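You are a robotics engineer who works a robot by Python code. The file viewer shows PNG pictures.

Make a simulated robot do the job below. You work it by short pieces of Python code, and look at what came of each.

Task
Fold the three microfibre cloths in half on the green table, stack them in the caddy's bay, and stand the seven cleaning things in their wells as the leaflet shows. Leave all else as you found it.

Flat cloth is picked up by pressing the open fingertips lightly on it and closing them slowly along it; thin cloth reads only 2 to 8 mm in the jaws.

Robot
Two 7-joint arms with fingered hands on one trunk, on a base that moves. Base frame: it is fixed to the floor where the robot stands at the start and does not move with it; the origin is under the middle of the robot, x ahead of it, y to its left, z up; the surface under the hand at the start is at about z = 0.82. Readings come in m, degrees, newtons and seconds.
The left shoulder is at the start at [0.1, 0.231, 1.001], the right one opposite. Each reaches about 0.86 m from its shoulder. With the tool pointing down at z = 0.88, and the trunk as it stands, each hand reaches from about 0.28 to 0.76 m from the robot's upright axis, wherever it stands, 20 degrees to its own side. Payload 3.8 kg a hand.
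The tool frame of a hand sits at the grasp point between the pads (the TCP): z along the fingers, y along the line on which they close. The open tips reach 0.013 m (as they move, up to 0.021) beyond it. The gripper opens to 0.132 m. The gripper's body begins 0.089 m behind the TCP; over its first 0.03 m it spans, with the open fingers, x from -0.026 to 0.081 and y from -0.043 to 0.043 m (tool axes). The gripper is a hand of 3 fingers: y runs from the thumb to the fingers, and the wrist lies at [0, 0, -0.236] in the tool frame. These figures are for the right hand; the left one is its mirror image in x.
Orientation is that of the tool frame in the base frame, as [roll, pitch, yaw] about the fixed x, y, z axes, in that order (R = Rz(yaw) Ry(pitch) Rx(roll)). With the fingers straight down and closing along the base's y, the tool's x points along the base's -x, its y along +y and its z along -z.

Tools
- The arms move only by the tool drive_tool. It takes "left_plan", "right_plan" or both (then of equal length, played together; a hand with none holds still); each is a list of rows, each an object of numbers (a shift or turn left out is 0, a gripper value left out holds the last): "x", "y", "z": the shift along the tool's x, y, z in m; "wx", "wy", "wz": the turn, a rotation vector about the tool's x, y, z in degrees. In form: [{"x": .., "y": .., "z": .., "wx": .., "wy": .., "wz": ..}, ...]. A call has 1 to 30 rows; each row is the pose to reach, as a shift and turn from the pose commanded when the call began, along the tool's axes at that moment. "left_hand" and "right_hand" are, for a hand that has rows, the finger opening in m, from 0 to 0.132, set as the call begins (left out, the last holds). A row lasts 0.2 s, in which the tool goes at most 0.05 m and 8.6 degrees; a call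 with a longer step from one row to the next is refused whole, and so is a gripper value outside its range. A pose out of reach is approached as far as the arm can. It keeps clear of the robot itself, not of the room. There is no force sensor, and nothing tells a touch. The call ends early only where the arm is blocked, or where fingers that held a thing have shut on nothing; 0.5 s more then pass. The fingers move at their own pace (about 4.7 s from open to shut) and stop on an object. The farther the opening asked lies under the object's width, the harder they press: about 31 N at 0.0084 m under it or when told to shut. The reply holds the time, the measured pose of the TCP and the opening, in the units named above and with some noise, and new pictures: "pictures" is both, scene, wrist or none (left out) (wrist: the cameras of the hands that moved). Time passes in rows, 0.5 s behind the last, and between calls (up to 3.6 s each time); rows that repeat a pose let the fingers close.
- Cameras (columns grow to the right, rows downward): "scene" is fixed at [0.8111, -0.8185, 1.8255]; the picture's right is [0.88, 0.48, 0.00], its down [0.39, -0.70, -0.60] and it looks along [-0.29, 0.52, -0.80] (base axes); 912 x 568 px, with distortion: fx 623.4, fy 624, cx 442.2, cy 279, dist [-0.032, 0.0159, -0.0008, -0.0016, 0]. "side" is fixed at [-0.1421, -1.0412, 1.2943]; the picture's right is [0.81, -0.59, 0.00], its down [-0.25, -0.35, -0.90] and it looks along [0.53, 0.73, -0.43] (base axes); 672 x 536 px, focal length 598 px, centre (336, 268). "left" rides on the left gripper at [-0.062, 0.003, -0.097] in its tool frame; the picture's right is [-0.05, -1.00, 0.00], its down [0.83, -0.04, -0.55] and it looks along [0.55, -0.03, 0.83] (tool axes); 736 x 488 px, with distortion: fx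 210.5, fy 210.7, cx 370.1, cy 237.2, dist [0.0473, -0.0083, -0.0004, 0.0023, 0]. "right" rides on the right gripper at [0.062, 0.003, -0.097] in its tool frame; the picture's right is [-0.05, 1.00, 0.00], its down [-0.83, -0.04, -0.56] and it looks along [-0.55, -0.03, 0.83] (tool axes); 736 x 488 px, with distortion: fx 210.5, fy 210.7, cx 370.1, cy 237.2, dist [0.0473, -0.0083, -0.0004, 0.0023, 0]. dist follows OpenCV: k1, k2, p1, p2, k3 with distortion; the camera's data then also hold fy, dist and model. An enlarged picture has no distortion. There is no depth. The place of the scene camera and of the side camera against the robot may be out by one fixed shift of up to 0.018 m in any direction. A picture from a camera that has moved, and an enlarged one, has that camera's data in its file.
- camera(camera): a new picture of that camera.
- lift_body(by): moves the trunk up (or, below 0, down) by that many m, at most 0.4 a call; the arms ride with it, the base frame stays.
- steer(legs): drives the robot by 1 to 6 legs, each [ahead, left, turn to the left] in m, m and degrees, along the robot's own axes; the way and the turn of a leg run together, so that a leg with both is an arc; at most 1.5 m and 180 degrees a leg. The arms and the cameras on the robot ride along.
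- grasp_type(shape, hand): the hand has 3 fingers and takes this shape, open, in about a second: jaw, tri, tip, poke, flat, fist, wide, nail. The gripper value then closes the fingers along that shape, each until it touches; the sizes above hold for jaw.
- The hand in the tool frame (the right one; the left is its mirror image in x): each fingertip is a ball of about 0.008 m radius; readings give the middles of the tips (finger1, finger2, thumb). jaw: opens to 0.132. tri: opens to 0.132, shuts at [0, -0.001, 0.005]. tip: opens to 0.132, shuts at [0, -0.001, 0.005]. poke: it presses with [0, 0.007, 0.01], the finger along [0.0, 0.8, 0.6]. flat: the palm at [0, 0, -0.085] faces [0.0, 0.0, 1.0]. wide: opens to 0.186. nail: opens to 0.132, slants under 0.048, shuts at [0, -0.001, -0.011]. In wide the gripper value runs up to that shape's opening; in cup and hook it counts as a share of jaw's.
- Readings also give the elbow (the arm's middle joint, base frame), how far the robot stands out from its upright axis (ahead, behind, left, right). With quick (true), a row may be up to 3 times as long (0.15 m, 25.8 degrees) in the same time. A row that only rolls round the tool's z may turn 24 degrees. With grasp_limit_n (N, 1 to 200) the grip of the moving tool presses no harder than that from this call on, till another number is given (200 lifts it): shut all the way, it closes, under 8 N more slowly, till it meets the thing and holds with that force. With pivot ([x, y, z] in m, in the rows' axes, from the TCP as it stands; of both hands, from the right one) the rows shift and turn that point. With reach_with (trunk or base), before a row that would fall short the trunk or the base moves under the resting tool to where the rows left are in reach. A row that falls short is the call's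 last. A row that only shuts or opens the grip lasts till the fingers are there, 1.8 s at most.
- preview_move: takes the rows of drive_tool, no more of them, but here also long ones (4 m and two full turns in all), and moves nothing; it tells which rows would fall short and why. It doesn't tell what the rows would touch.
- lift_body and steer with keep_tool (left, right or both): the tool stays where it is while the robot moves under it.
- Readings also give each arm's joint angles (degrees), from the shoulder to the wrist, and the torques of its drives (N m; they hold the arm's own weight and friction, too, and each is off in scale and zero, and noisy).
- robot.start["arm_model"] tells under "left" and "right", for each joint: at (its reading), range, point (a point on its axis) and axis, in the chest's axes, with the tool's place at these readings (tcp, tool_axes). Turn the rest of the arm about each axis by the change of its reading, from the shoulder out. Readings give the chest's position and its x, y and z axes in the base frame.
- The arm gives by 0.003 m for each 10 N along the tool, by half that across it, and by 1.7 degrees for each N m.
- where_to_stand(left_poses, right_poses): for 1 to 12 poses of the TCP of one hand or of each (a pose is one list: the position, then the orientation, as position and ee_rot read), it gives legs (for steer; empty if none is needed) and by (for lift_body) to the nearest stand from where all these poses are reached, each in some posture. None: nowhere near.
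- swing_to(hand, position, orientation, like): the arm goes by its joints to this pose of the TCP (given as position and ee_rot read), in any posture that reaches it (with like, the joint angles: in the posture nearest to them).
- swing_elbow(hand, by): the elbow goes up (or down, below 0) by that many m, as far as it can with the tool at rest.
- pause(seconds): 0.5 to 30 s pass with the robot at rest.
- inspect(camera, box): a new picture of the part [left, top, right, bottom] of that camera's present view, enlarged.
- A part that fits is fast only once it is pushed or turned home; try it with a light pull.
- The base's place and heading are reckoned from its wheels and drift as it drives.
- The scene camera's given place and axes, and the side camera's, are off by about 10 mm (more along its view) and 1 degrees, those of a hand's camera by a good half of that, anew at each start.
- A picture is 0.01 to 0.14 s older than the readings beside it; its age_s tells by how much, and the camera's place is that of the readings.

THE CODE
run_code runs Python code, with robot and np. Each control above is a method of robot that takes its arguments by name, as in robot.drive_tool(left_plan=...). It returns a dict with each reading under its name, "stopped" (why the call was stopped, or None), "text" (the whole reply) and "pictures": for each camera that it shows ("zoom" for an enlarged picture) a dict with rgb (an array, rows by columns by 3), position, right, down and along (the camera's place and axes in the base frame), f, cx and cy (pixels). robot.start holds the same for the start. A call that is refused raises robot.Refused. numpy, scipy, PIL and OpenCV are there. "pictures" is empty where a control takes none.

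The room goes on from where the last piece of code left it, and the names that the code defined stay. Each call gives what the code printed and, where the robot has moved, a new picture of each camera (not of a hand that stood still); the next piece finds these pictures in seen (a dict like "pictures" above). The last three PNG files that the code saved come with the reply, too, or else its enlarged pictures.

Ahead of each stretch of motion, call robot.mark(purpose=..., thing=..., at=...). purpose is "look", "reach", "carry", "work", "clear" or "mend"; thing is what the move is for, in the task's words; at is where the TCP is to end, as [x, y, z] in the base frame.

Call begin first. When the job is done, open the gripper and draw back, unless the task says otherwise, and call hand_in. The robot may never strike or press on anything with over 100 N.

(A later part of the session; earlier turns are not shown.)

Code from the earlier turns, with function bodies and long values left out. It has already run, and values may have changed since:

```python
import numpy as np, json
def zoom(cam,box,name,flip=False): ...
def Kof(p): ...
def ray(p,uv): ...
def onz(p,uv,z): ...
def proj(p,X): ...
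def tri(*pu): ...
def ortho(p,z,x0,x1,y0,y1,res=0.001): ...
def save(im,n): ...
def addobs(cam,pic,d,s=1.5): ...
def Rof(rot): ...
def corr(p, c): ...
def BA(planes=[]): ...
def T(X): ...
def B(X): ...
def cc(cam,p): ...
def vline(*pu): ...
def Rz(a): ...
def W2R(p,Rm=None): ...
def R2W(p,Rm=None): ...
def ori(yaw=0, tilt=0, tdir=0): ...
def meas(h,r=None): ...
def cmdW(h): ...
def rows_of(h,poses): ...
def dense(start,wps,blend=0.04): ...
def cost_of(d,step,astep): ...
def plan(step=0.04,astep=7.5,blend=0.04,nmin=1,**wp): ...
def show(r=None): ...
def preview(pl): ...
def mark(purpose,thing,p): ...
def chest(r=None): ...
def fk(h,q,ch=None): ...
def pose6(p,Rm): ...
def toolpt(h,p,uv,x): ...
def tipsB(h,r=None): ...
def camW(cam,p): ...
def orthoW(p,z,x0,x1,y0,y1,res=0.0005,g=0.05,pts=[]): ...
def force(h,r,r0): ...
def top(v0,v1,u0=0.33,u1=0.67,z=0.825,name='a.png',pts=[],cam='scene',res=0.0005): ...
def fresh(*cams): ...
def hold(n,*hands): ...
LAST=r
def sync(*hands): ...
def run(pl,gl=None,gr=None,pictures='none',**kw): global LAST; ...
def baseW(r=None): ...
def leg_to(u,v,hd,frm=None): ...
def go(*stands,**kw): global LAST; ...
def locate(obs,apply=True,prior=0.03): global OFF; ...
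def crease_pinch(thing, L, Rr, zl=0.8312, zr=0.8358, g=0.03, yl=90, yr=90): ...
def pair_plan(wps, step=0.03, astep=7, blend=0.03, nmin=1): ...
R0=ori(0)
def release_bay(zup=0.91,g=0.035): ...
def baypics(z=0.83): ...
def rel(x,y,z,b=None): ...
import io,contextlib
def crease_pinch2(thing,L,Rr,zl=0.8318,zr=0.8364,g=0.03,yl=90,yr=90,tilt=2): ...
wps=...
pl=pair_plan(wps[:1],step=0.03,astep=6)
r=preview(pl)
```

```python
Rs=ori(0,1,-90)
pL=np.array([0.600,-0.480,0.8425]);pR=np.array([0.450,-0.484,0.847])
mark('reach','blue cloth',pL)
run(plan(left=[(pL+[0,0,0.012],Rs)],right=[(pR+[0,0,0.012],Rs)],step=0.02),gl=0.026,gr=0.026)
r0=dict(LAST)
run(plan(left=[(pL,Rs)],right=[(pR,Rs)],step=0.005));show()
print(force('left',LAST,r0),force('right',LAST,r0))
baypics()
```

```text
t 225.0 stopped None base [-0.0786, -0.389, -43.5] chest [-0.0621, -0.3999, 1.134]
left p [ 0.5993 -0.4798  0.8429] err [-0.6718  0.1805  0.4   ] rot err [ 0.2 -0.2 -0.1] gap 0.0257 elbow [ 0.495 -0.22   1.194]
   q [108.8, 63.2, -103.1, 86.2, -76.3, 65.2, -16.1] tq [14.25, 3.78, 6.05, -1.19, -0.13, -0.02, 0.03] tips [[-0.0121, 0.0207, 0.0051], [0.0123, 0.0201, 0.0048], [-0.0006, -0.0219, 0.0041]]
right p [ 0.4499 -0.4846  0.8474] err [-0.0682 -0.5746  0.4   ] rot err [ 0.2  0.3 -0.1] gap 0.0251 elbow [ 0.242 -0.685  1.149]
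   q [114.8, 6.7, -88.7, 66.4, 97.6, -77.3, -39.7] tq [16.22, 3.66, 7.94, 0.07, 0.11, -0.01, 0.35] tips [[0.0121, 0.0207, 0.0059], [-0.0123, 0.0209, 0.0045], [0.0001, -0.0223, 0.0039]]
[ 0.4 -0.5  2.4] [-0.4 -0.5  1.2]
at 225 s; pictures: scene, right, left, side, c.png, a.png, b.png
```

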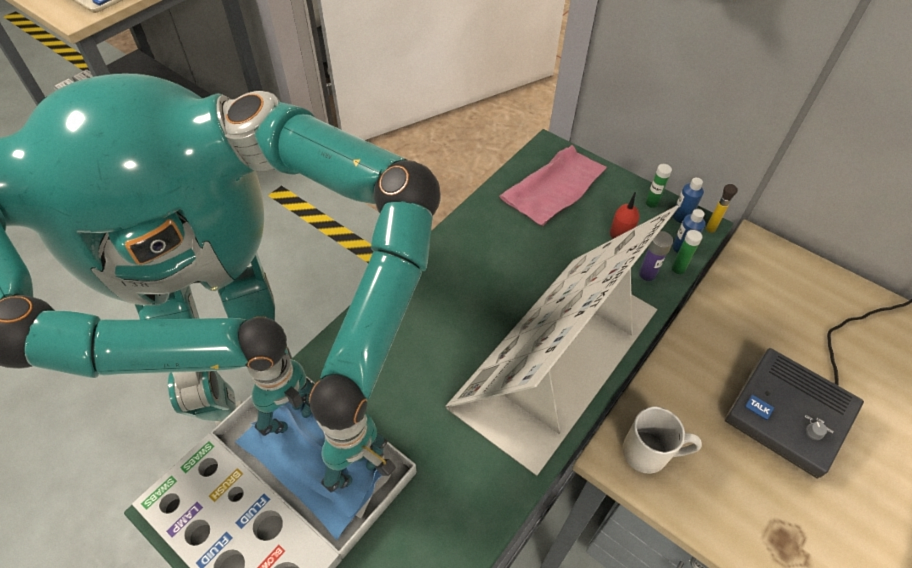

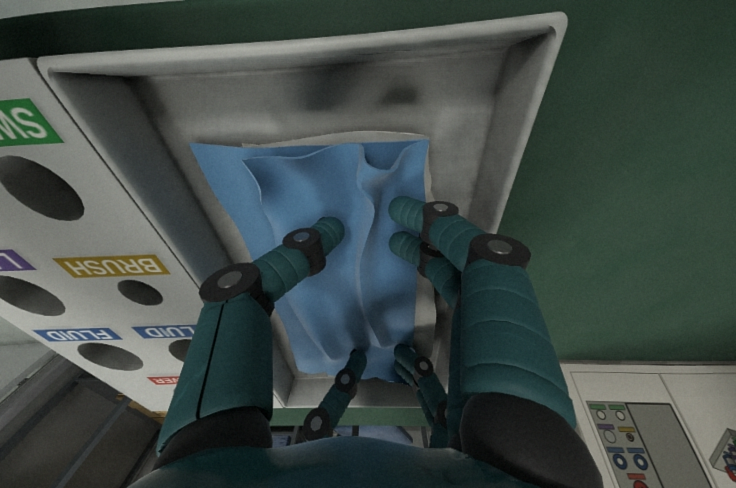

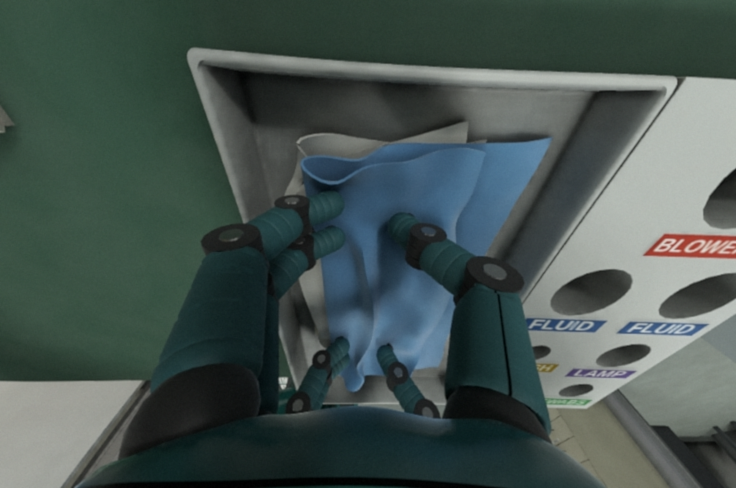

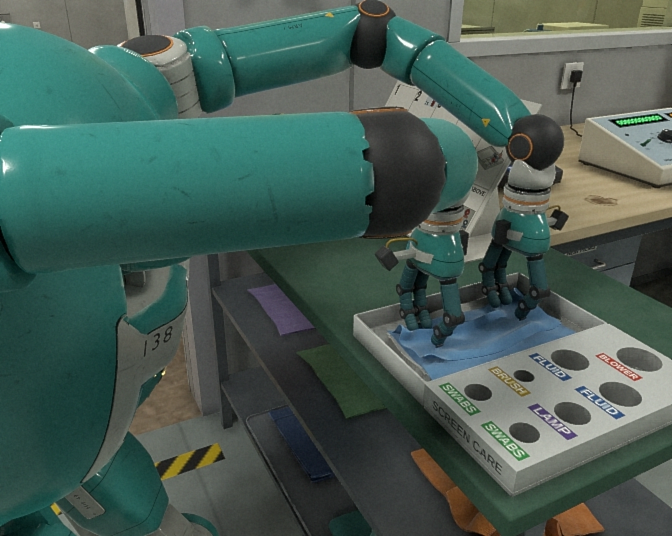

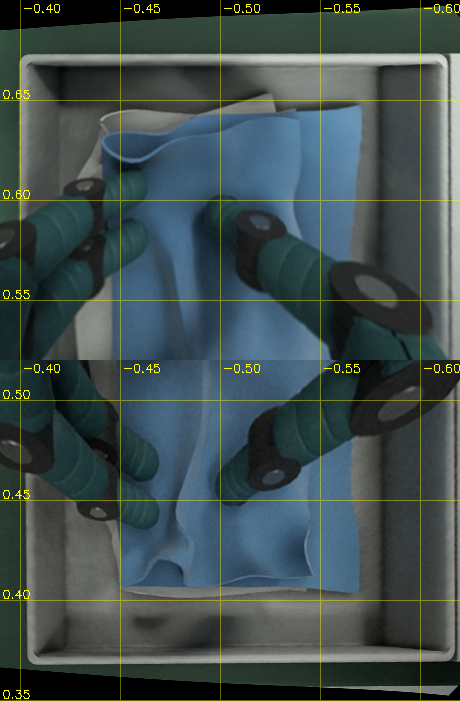

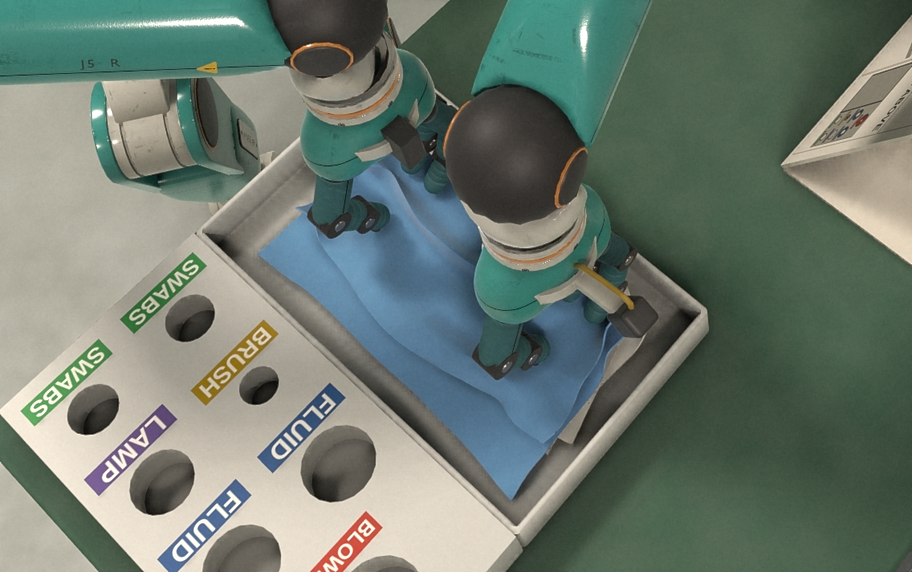

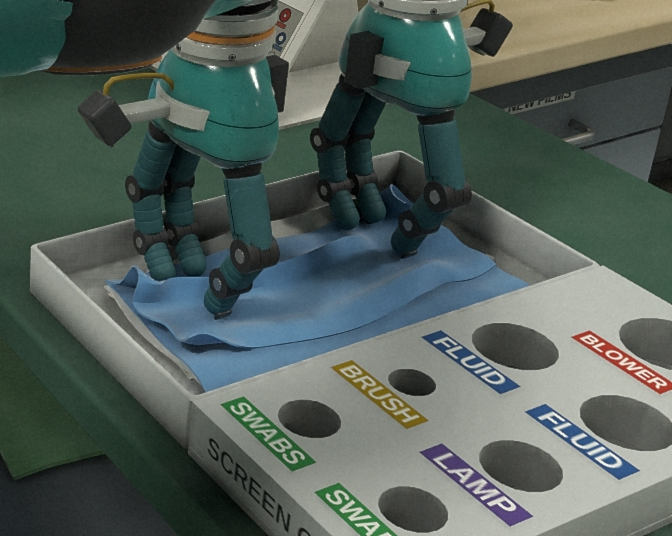

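```python
Rs=ori(0,-0.6,-90)
pL[2]-=0.001;pR[2]-=0.001
mark('work','blue cloth',pL+[0,-0.012,0])
run({'left':[(pL.copy(),Rs)],'right':[(pR.copy(),Rs)]})
print(force('left',LAST,r0),force('right',LAST,r0))
sh=[min(0.012,0.0027*(i+1)) for i in range(6)]
run({'left':[(pL+[0,-s,0],Rs) for s in sh],'right':[(pR+[0,-s,0],Rs) for s in sh]},gl=0.05,gr=0.05);show()
print(force('left',LAST,r0),force('right',LAST,r0))
baypics()
```

```text
[ 0.8 -2.1  0.9] [-0.6 -0.5 -0.4]
t 227.8 stopped None base [-0.0786, -0.389, -43.5] chest [-0.0619, -0.4, 1.1339]
left p [ 0.5997 -0.4919  0.8412] err [-0.3348  0.1183 -0.3   ] rot err [ 0.2 -0.  -0.1] gap 0.031 elbow [ 0.496 -0.238  1.19 ]
   q [108.9, 60.0, -102.9, 83.0, -75.8, 67.1, -16.0] tq [16.31, 4.83, 6.32, -0.93, -0.06, -0.05, 0.0] tips [[-0.0123, 0.0229, 0.0043], [0.0125, 0.0229, 0.0046], [-0.0004, -0.0188, 0.0033]]
right p [ 0.4497 -0.496   0.8457] err [-0.2589 -0.0273 -0.3   ] rot err [ 0.2 -0.1 -0.1] gap 0.0376 elbow [ 0.239 -0.702  1.147]
   q [113.6, 9.5, -88.2, 68.9, 97.2, -76.1, -40.3] tq [17.46, 4.45, 8.35, 0.03, 0.05, 0.04, 0.37] tips [[0.0119, 0.0296, 0.0039], [-0.0123, 0.0235, 0.0046], [0.0, -0.0221, 0.0017]]
[ 1.3 -2.2 -2.4] [-0.2  0.2 -1.6]
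at 228 s; pictures: scene, right, left, side, c.png, a.png, b.png
```

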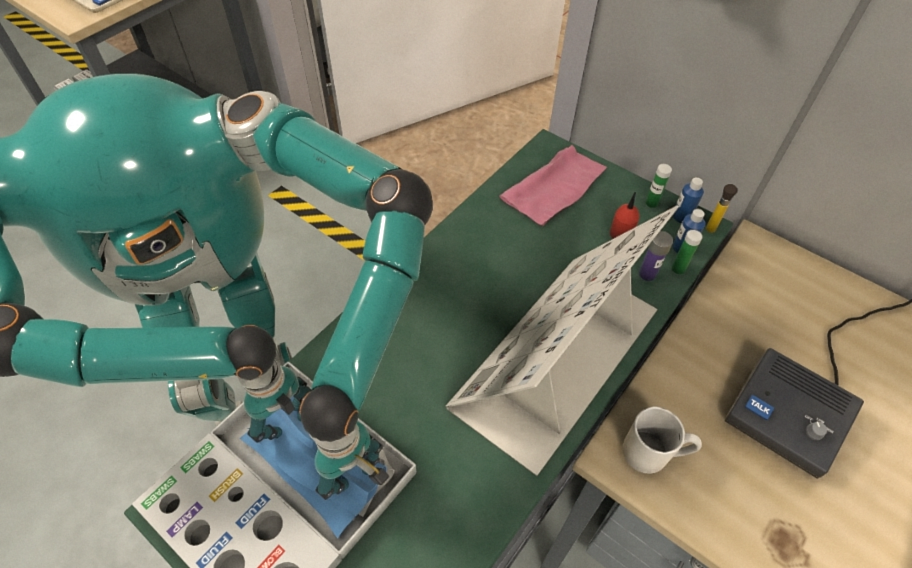

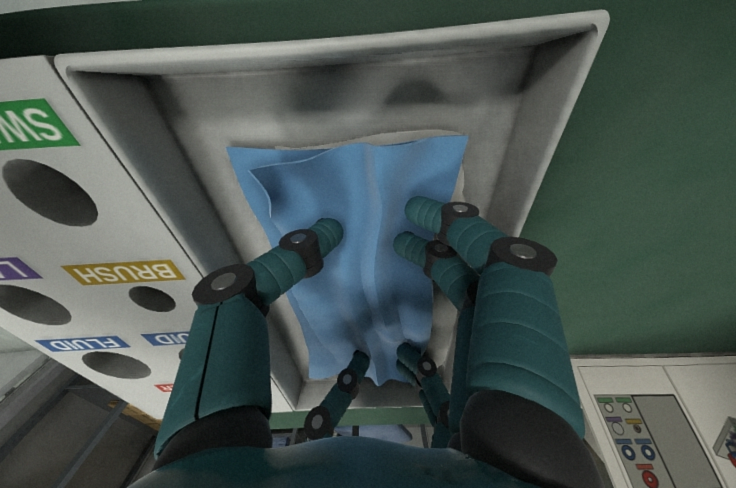

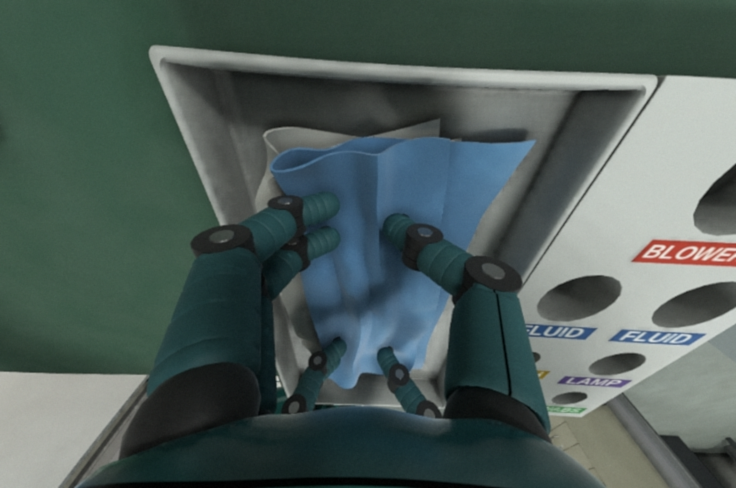

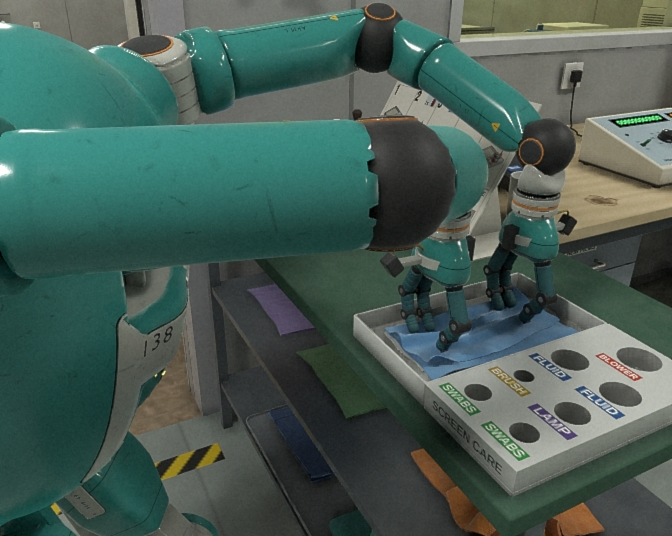

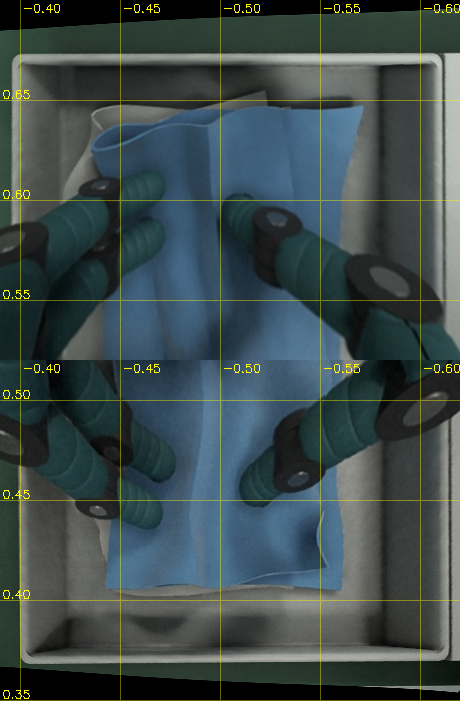

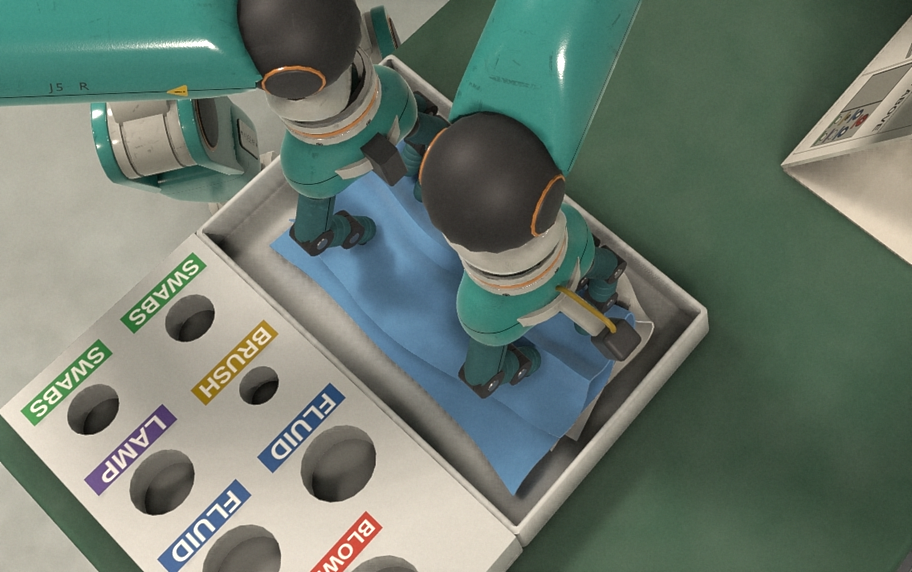

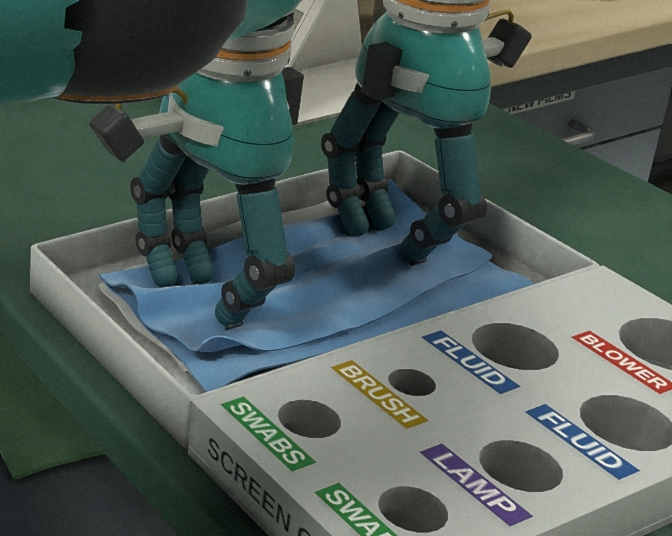

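```python
Rb=ori(0,3,-90)
mark('work','blue cloth',(0.612,-0.535,0.844))
run(plan(left=[((0.601,-0.490,0.853),Rs)],step=0.008))
run(plan(left=[((0.606,-0.478,0.862),Rb),((0.612,-0.460,0.858),Rb)],step=0.008,blend=0.005,nmin=6),gl=0.013)
run(plan(left=[((0.612,-0.461,0.8440),Rb),((0.612,-0.530,0.8435),Rb),((0.612,-0.538,0.856),Rb),((0.608,-0.53,0.885),R0)],step=0.009,blend=0.003));show()
baypics()
```

```text
t 234.3 stopped None base [-0.0786, -0.389, -43.5] chest [-0.062, -0.4, 1.1341]
left p [ 0.6077 -0.5299  0.8843] err [-0.3475  0.1461 -0.7   ] rot err [-0.1  0.  -0.1] gap 0.0119 elbow [ 0.492 -0.266  1.202]
   q [112.3, 55.8, -100.4, 75.9, -72.4, 72.2, -18.1] tq [17.06, 4.8, 6.79, -1.46, 0.04, 0.12, -0.05] tips [[-0.0122, 0.0139, 0.0052], [0.0113, 0.0143, 0.0051], [-0.0005, -0.0161, 0.0052]]
right p [ 0.4499 -0.4964  0.8468] err [-0.0835 -0.4004  0.8   ] rot err [ 0.2 -0.1 -0.1] gap 0.0333 elbow [ 0.239 -0.701  1.148]
   q [113.6, 9.5, -88.2, 68.8, 97.2, -76.1, -40.4] tq [17.03, 3.85, 8.07, 0.25, 0.14, -0.01, 0.4] tips [[0.0118, 0.0295, 0.005], [-0.0118, 0.0229, 0.0054], [-0.0002, -0.0243, 0.0038]]
at 234 s; pictures: scene, right, left, side, c.png, a.png, b.png
```

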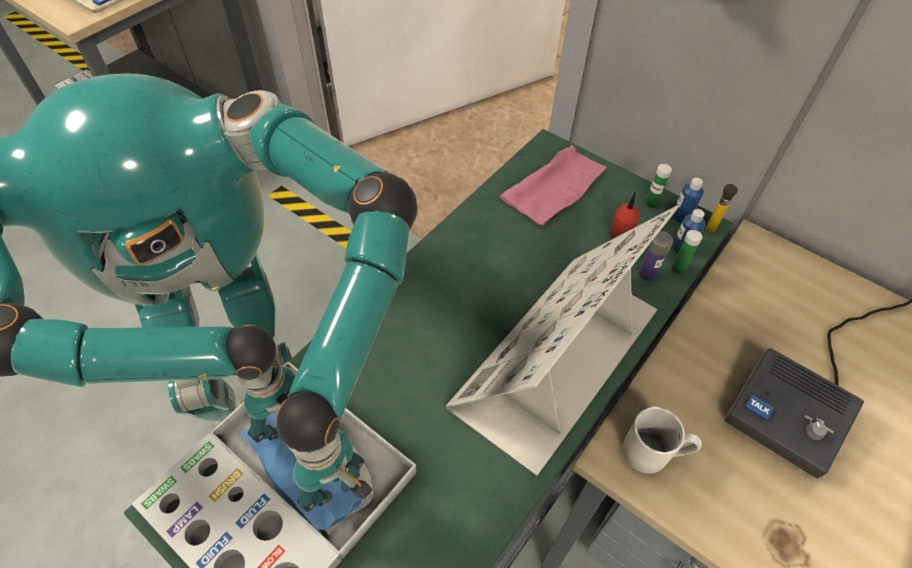

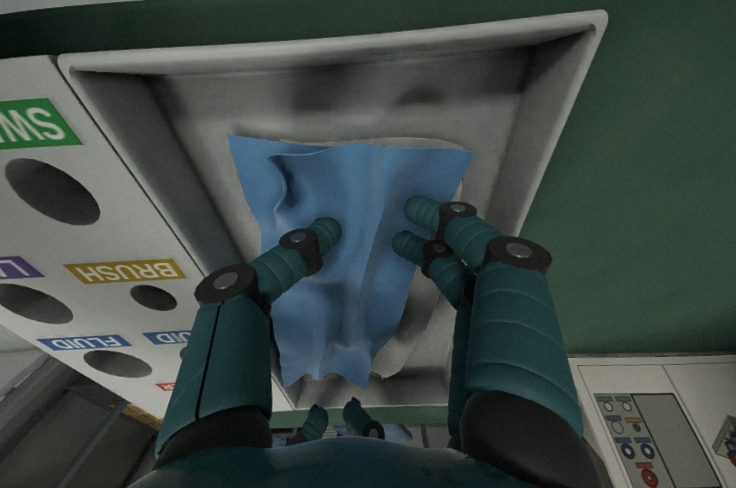

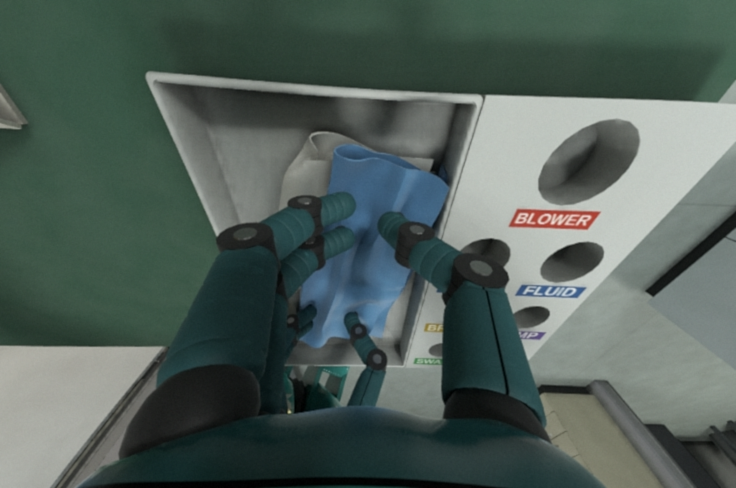

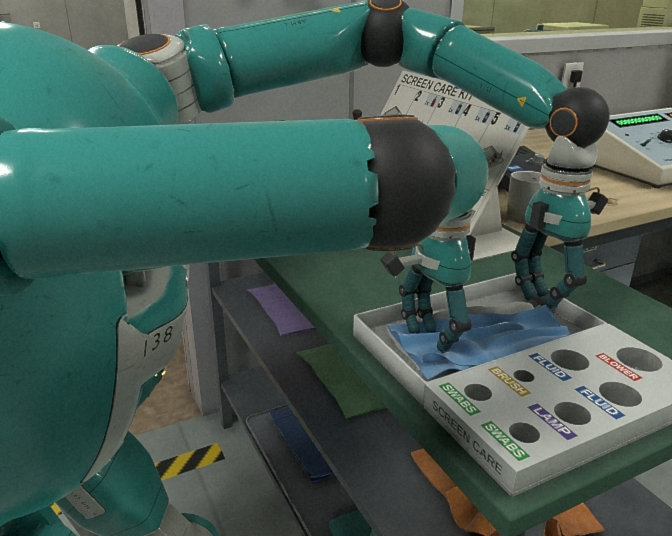

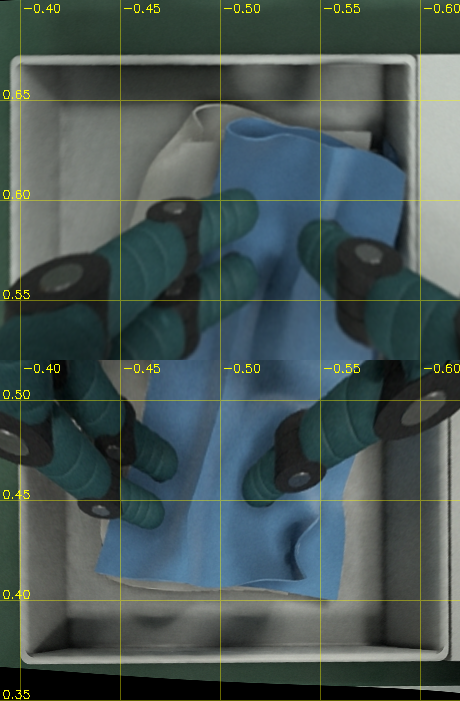

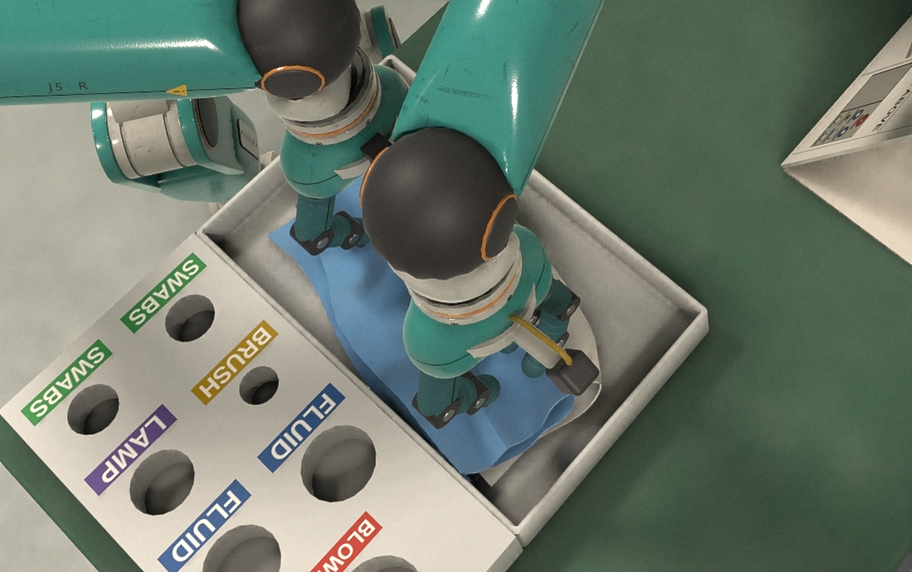

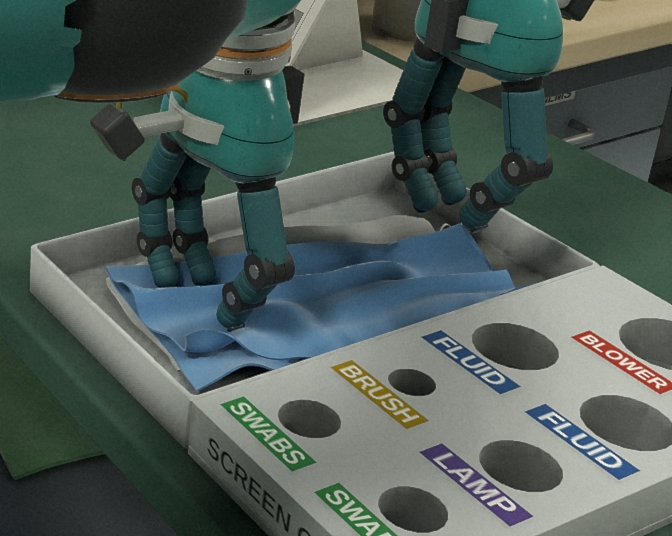

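```python
zoom('left',(290,100,490,250),'a.png');zoom('scene',(270,460,380,550),'b.png');zoom('right',(240,280,440,420),'c.png')
```

```text
at 234 s; pictures: a.png, b.png, c.png
```

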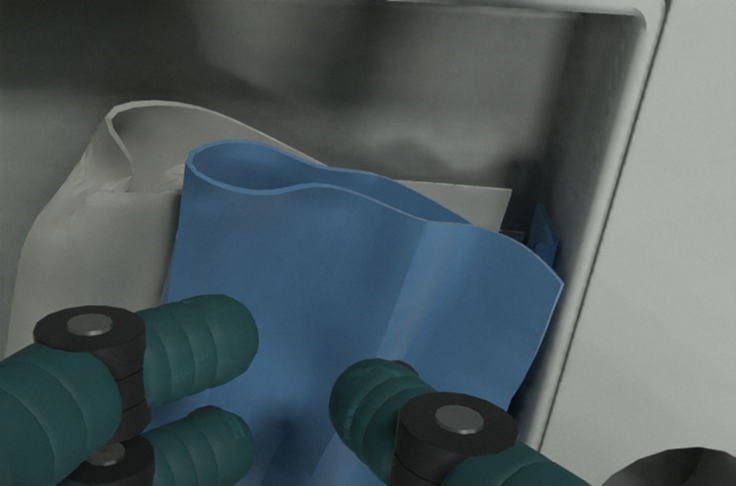

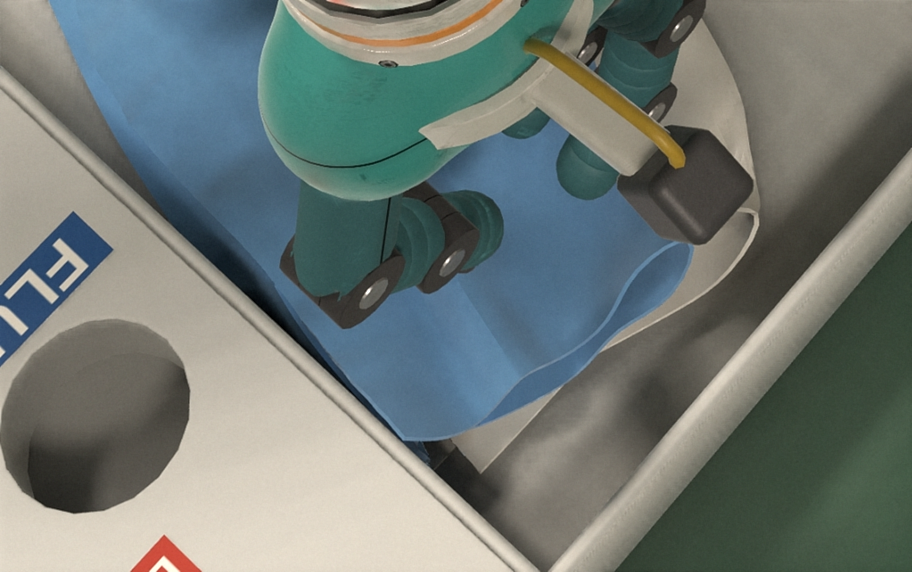

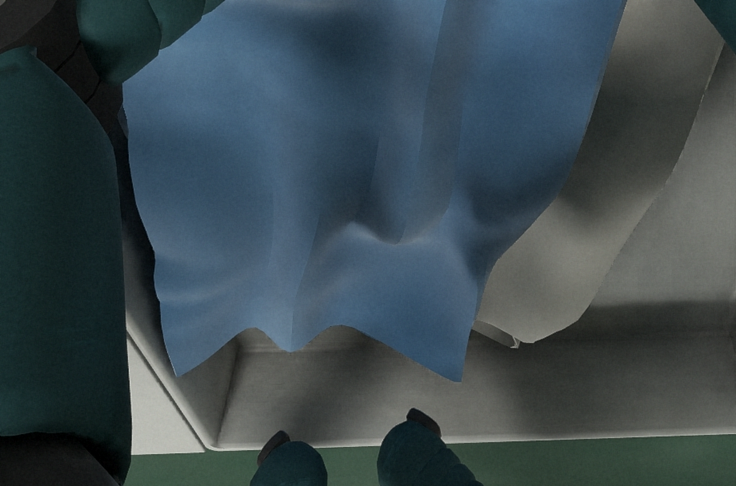

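```python
mark('mend','blue cloth',(0.606,-0.485,0.841))
run(plan(left=[((0.600,-0.524,0.852),Rb),((0.600,-0.524,0.8408),Rb)],step=0.012,blend=0.003))
print(meas('left')[0])
run(plan(left=[((0.606,-0.485,0.8408),Rb)],step=0.009));show()
baypics()
```

```text
[ 0.5993 -0.5242  0.8413]
t 237.6 stopped None base [-0.0786, -0.389, -43.5] chest [-0.0621, -0.4001, 1.1335]
left p [ 0.6051 -0.4853  0.8415] err [-0.9026 -0.3082  0.7   ] rot err [ 0.3 -0.1 -0.2] gap 0.0116 elbow [ 0.496 -0.22   1.191]
   q [108.3, 63.2, -102.8, 84.8, -75.3, 63.6, -17.8] tq [13.63, 4.99, 5.31, -0.89, -0.26, 0.19, -0.07] tips [[-0.0122, 0.0139, 0.0052], [0.0118, 0.0154, 0.0044], [-0.0005, -0.0161, 0.0052]]
right p [ 0.4497 -0.4964  0.8469] err [-0.2798 -0.439   0.9   ] rot err [ 0.2 -0.1 -0.1] gap 0.0333 elbow [ 0.24  -0.703  1.147]
   q [113.7, 9.6, -88.1, 68.9, 97.2, -76.2, -40.3] tq [17.22, 3.67, 8.49, 0.41, 0.12, -0.03, 0.46] tips [[0.0118, 0.0295, 0.005], [-0.0118, 0.0229, 0.0054], [-0.0002, -0.0243, 0.0038]]
at 238 s; pictures: scene, left, side, c.png, a.png, b.png
```

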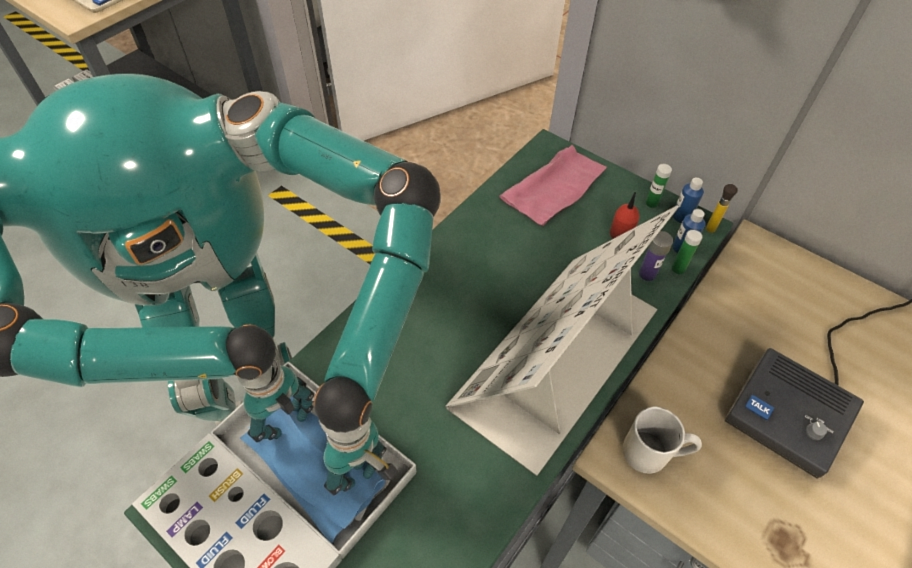

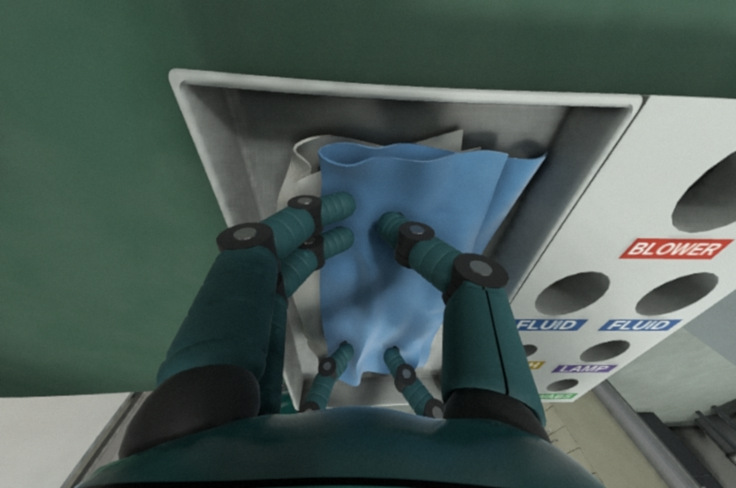

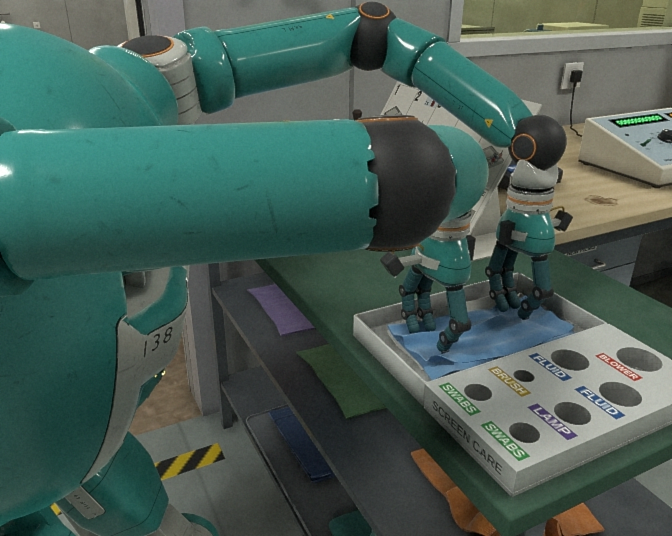

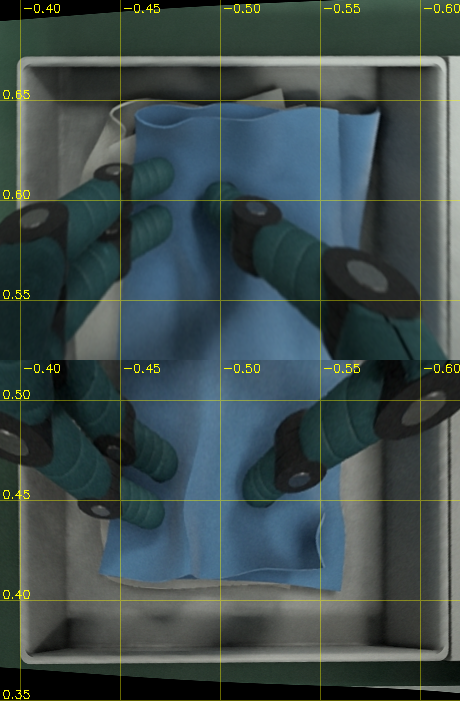

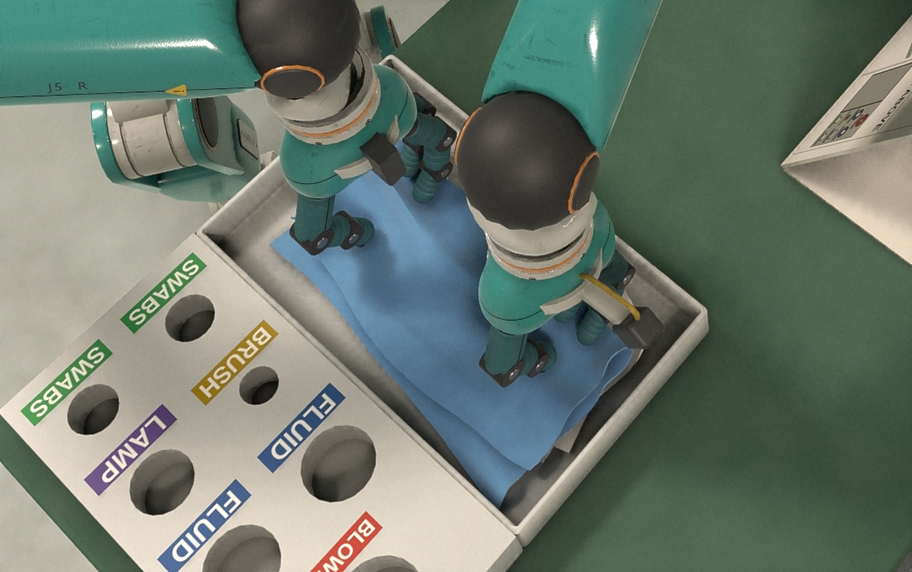

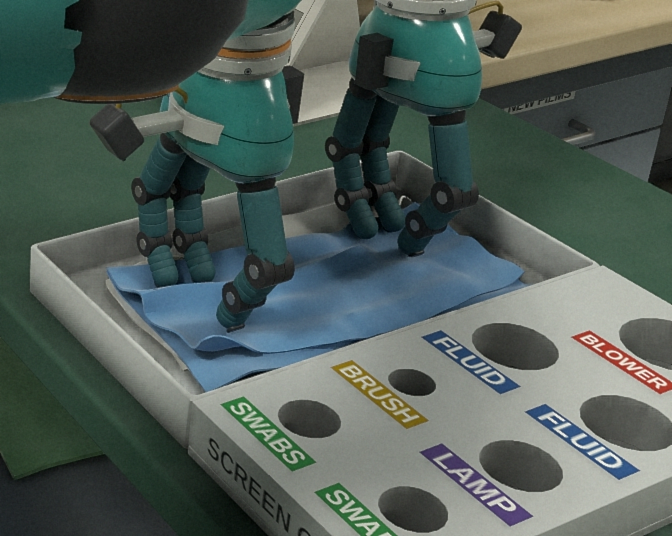

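```python
top(0.12,0.46,0.33,0.62,0.825,'a.png')
zoom('side',(170,130,330,230),'b.png')
print(LAST['text'][-900:])
import dis
s=io.StringIO()
with contextlib.redirect_stdout(s): dis.dis(leg_to)
print(' | '.join(' '.join(l.split()[1:]) if l.split()[0].isdigit() else ' '.join(l.split()) for l in s.getvalue().split('\n') if l.strip())[:2500])
```

```text
.0161, 0.0052]]
left_joint angles: [108.3, 63.2, -102.8, 84.8, -75.3, 63.6, -17.8]
left_joint torques: [13.63, 4.99, 5.31, -0.89, -0.26, 0.19, -0.07]
left_elbow: [0.4501, -0.3112, 1.191]
right_position: [0.351, -0.5734, 0.8469]
right_ee_rot: [179.2, 0.1, 168.8]
right_finger_gap: 0.0333
right_shape: jaw
right_fingertips: [[0.0118, 0.0295, 0.005], [-0.0118, 0.0229, 0.0054], [-0.0002, -0.0243, 0.0038]]
right_joint angles: [113.7, 9.6, -88.1, 68.9, 97.2, -76.2, -40.3]
right_joint torques: [17.22, 3.67, 8.49, 0.41, 0.12, -0.03, 0.46]
right_elbow: [0.1051, -0.735, 1.1471]
left joints allow a turn about the tool's z of: [150.0, -200.0]
trunk travel left (down, up): [-0.43, 0.051]
robot x, y, heading: [-0.0786, -0.389, -43.5]
stands out: [0.64, 0.28, 0.5, 0.31]
chest position: [-0.0621, -0.4001, 1.1335]
chest axes: [[0.6851, -0.6504, -0.3281], [0.6886, 0.7252, 0.0002], [0.2378, -0.2261, 0.9447]]
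RESUME 0 | LOAD_FAST 3 (frm) | COPY 1 | TO_BOOL | POP_JUMP_IF_TRUE 10 (to L1) | POP_TOP | LOAD_GLOBAL 1 (baseW + NULL) | CALL 0 | L1: UNPACK_SEQUENCE 3 | STORE_FAST_STORE_FAST 69 (u0, v0) | STORE_FAST 6 (h0) | LOAD_GLOBAL 3 (Rz + NULL) | LOAD_FAST 6 (h0) | UNARY_NEGATIVE | CALL 1 | LOAD_GLOBAL 4 (np) | LOAD_ATTR 7 (array + NULL|self) | LOAD_FAST_LOAD_FAST 4 (u, u0) | BINARY_OP 10 (-) | LOAD_FAST_LOAD_FAST 21 (v, v0) | BINARY_OP 10 (-) | LOAD_CONST 1 (0) | BUILD_LIST 3 | CALL 1 | BINARY_OP 4 (@) | LOAD_CONST 0 (None) | LOAD_CONST 2 (2) | BINARY_SLICE | STORE_FAST 7 (d) | LOAD_GLOBAL 4 (np) | LOAD_ATTR 9 (radians + NULL|self) | LOAD_FAST_LOAD_FAST 38 (hd, h0) | BINARY_OP 10 (-) | CALL 1 | STORE_FAST 8 (t) | LOAD_GLOBAL 11 (abs + NULL) | LOAD_FAST 8 (t) | CALL 1 | LOAD_CONST 3 (0.0001) | COMPARE_OP 148 (bool(>)) | POP_JUMP_IF_FALSE 144 (to L2) | LOAD_GLOBAL 4 (np) | LOAD_ATTR 7 (array + NULL|self) | LOAD_GLOBAL 4 (np) | LOAD_ATTR 13 (sin + NULL|self) | LOAD_FAST 8 (t) | CALL 1 | LOAD_CONST 4 (1) | LOAD_GLOBAL 4 (np) | LOAD_ATTR 15 (cos + NULL|self) | LOAD_FAST 8 (t) | CALL 1 | BINARY_OP 10 (-) | UNARY_NEGATIVE | BUILD_LIST 2 | LOAD_CONST 4 (1) | LOAD_GLOBAL 4 (np) | LOAD_ATTR 15 (cos + NULL|self) | LOAD_FAST 8 (t) | CALL 1 | BINARY_OP 10 (-) | LOAD_GLOBAL 4 (np) | LOAD_ATTR 13 (sin + NULL|self) | LOAD_FAST 8 (t) | CALL 1 | BUILD_LIST 2 | BUILD_LIST 2 | CALL 1 | LOAD_FAST 8 (t) | BINARY_OP 11 (/) | STORE_FAST 9 (Vm) | LOAD_GLOBAL 4 (np) | LOAD_ATTR 16 (linalg) | LOAD_ATTR 19 (solve + NULL|self) | LOAD_FAST_LOAD_FAST 151 (Vm, d) | CALL 2 | STORE_FAST 7 (d) | L2: LOAD_GLOBAL 21 (round + NULL) | LOAD_GLOBAL 23 (float + NULL) | LOAD_FAST 7 (d) | LOAD_CONST 1 (0) | BINARY_SUBSCR | CALL 1 | LOAD_CONST 5 (4) | CALL 2 | LOAD_GLOBAL 21 (round + NULL) | LOAD_GLOBAL 23 (float + NULL) |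 LOAD_FAST 7 (d) | LOAD_CONST 4 (1) | BINARY_SUBSCR | CALL 1 | LOAD_CONST 5 (4) | CALL 2 | LOAD_GLOBAL 21 (round + NULL) | LOAD_GLOBAL 23 (float + NULL) | LOAD_FAST_LOAD_FAST 38 (hd, h0) | BINARY_OP 10 (-) | CALL 1 | LOAD_CONST 2 (2) | CALL 2 | BUILD_LIST 3 | RETURN_VALUE
at 238 s; pictures: a.png, b.png
```

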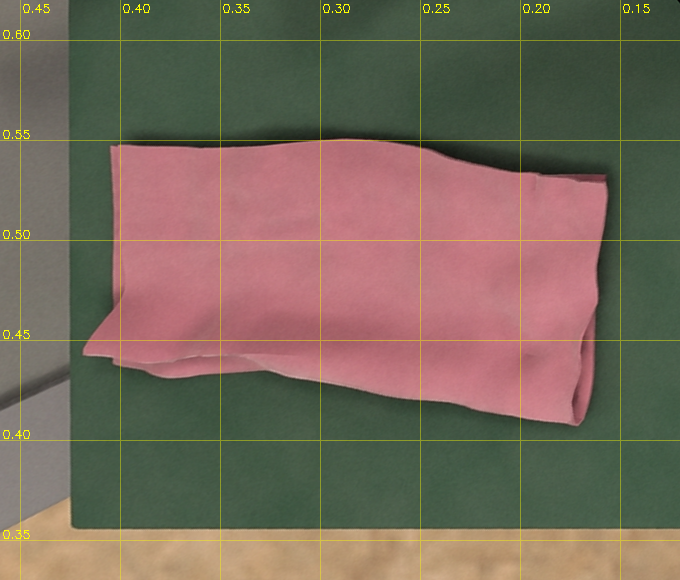

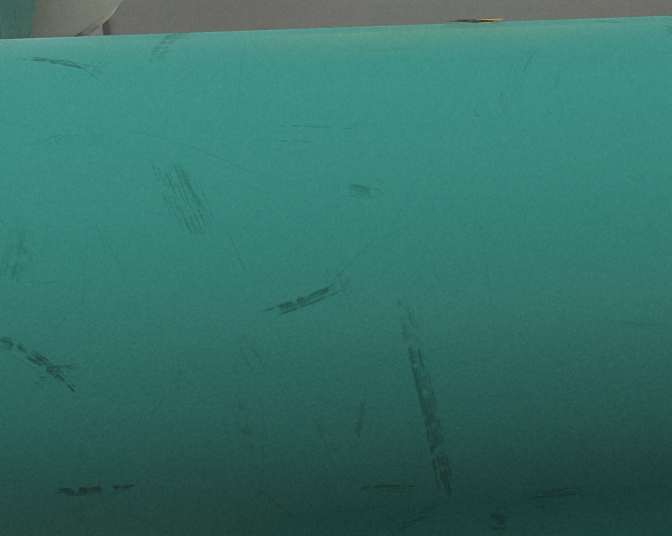

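```python
cs=camW('scene',seen['scene']); b=baseW(); print(b)
for uv,z in [((170,370),0.1),((185,410),0.05),((225,400),0.1),((270,370),0.1),((285,350),0.1)]:
    p=onz(cs,uv,z); print(uv,p.round(3),(Rz(-b[2])@(p-[b[0],b[1],0])).round(3))
zoom('scene',(100,250,360,450),'a.png')
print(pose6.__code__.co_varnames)
bP=(0.0,0.03,35)
for p in [(0.44,0.365,0.92),(0.42,0.20,0.92)]:
    print((Rz(-bP[2])@(np.array(p)-[bP[0],bP[1],0])).round(3))
```

```text
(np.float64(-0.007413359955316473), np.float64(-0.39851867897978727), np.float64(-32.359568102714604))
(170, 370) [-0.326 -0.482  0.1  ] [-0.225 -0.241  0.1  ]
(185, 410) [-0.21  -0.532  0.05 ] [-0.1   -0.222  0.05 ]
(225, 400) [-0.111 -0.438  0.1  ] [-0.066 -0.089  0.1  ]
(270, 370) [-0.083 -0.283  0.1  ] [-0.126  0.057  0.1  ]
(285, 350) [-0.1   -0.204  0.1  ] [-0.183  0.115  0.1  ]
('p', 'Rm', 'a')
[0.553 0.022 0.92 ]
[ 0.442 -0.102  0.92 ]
at 238 s; pictures: a.png
```

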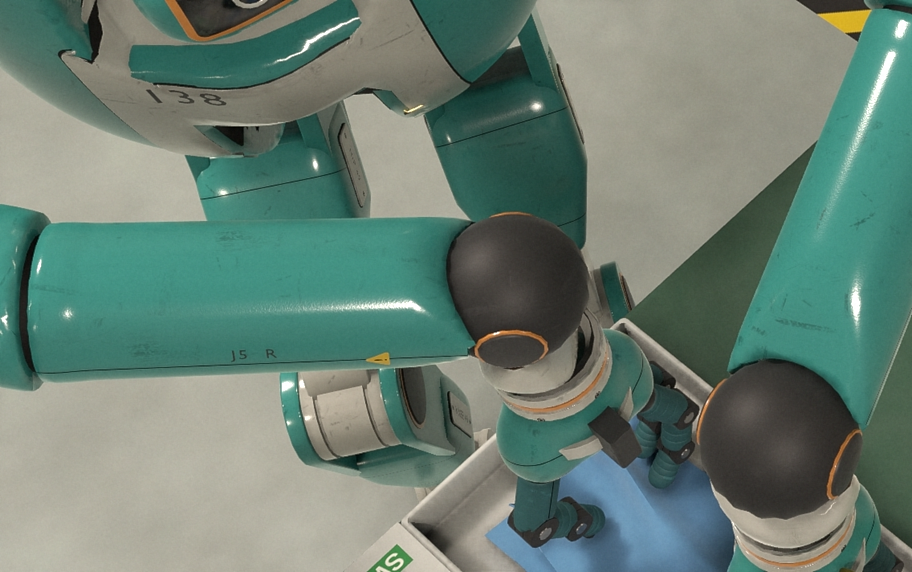

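```python
bP=(0.02,0.04,35)
def inv(p,b): return Rz(-b[2])@(np.array(p,float)-[b[0],b[1],0])
tl=inv((0.443,0.365,0.92),bP);tr=inv((0.42,0.197,0.924),bP);print(tl,tr)
b=baseW();Rt=ori(83-bP[2]+b[2])
cl,cr=cmdW('left'),cmdW('right')
mark('clear','blue cloth',rel(*tl))
run(plan(left=[(cl[0]+[0,0,0.02],cl[1]),(cl[0]+[-0.005,-0.01,0.065],R0),(rel(*tl),Rt)],
         right=[(cr[0]+[0,0,0.02],cr[1]),(cr[0]+[-0.005,-0.01,0.065],R0),(rel(*tr),Rt)],step=0.03,blend=0.02),gl=0.03,gr=0.03)
show()
zoom('scene',(190,340,440,568),'a.png')
mark('reach','pink cloth',(0.443,0.365,0.92))
go(bP);show()
fresh('left','right')
```

```text
[0.5329 0.0236 0.92  ] [ 0.4177 -0.1008  0.924 ]
!! ['stopped in row 4 (right hand): the held thing left the tool; the commanded pose is now the measured one']
t 238.7 stopped stopped in row 4 (right hand): the held thing left the tool; the commanded pose is now the measured one base [-0.0787, -0.3891, -43.5] chest [-0.0623, -0.4004, 1.1334]
left p [ 0.5937 -0.5023  0.9001] err [0. 0. 0.] rot err [0. 0. 0.] gap 0.0284 elbow [ 0.491 -0.231  1.218]
   q [114.3, 62.5, -100.9, 85.2, -73.1, 71.9, -14.9] tq [16.46, 4.35, 6.86, -1.24, 0.0, 0.14, 0.03] tips [[-0.0122, 0.023, 0.0048], [0.0122, 0.0242, 0.0052], [0.0, -0.024, 0.0051]]
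right p [ 0.4391 -0.5144  0.9056] err [0. 0. 0.] rot err [0. 0. 0.] gap 0.0297 elbow [ 0.231 -0.726  1.185]
   q [118.3, 15.8, -85.2, 75.5, 100.6, -80.2, -39.5] tq [17.95, 3.65, 8.99, -0.58, 0.14, -0.1, 0.38] tips [[0.0118, 0.0234, 0.0054], [-0.0121, 0.022, 0.0053], [-0.0002, -0.0243, 0.0038]]
legs [[0.0398, 0.4642, 67.36]] stopped stopped in leg 1: the robot was blocked (the scanner: something stands in an arm's way); the commanded pose is now the measured one base [ 0.0564 -0.0521 21.4404]
t 253.2 stopped stopped in leg 1: the robot was blocked (the scanner: something stands in an arm's way); the commanded pose is now the measured one base [0.051, -0.0614, 10.3] chest [0.0718, -0.0571, 1.1336]
left p [0.5008 0.3669 0.9   ] err [0. 0. 0.] rot err [0. 0. 0.] gap 0.0294 elbow [0.221 0.446 1.218]
   q [114.3, 62.5, -100.8, 85.2, -73.1, 71.9, -14.9] tq [15.83, 4.08, 7.31, -1.24, -0.07, 0.03, -0.02] tips [[-0.0122, 0.023, 0.0048], [0.0121, 0.0239, 0.0056], [0.0, -0.024, 0.0051]]
right p [0.4181 0.2354 0.9058] err [0. 0. 0.] rot err [0. 0. 0.] gap 0.0297 elbow [ 0.463 -0.058  1.185]
   q [118.3, 15.7, -85.2, 75.3, 100.6, -80.3, -39.6] tq [17.26, 4.37, 8.61, -0.19, 0.08, 0.01, 0.44] tips [[0.0118, 0.0234, 0.0054], [-0.0125, 0.0227, 0.0049], [-0.0002, -0.0243, 0.0038]]
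at 253 s; pictures: scene, right, left, side, a.png
```

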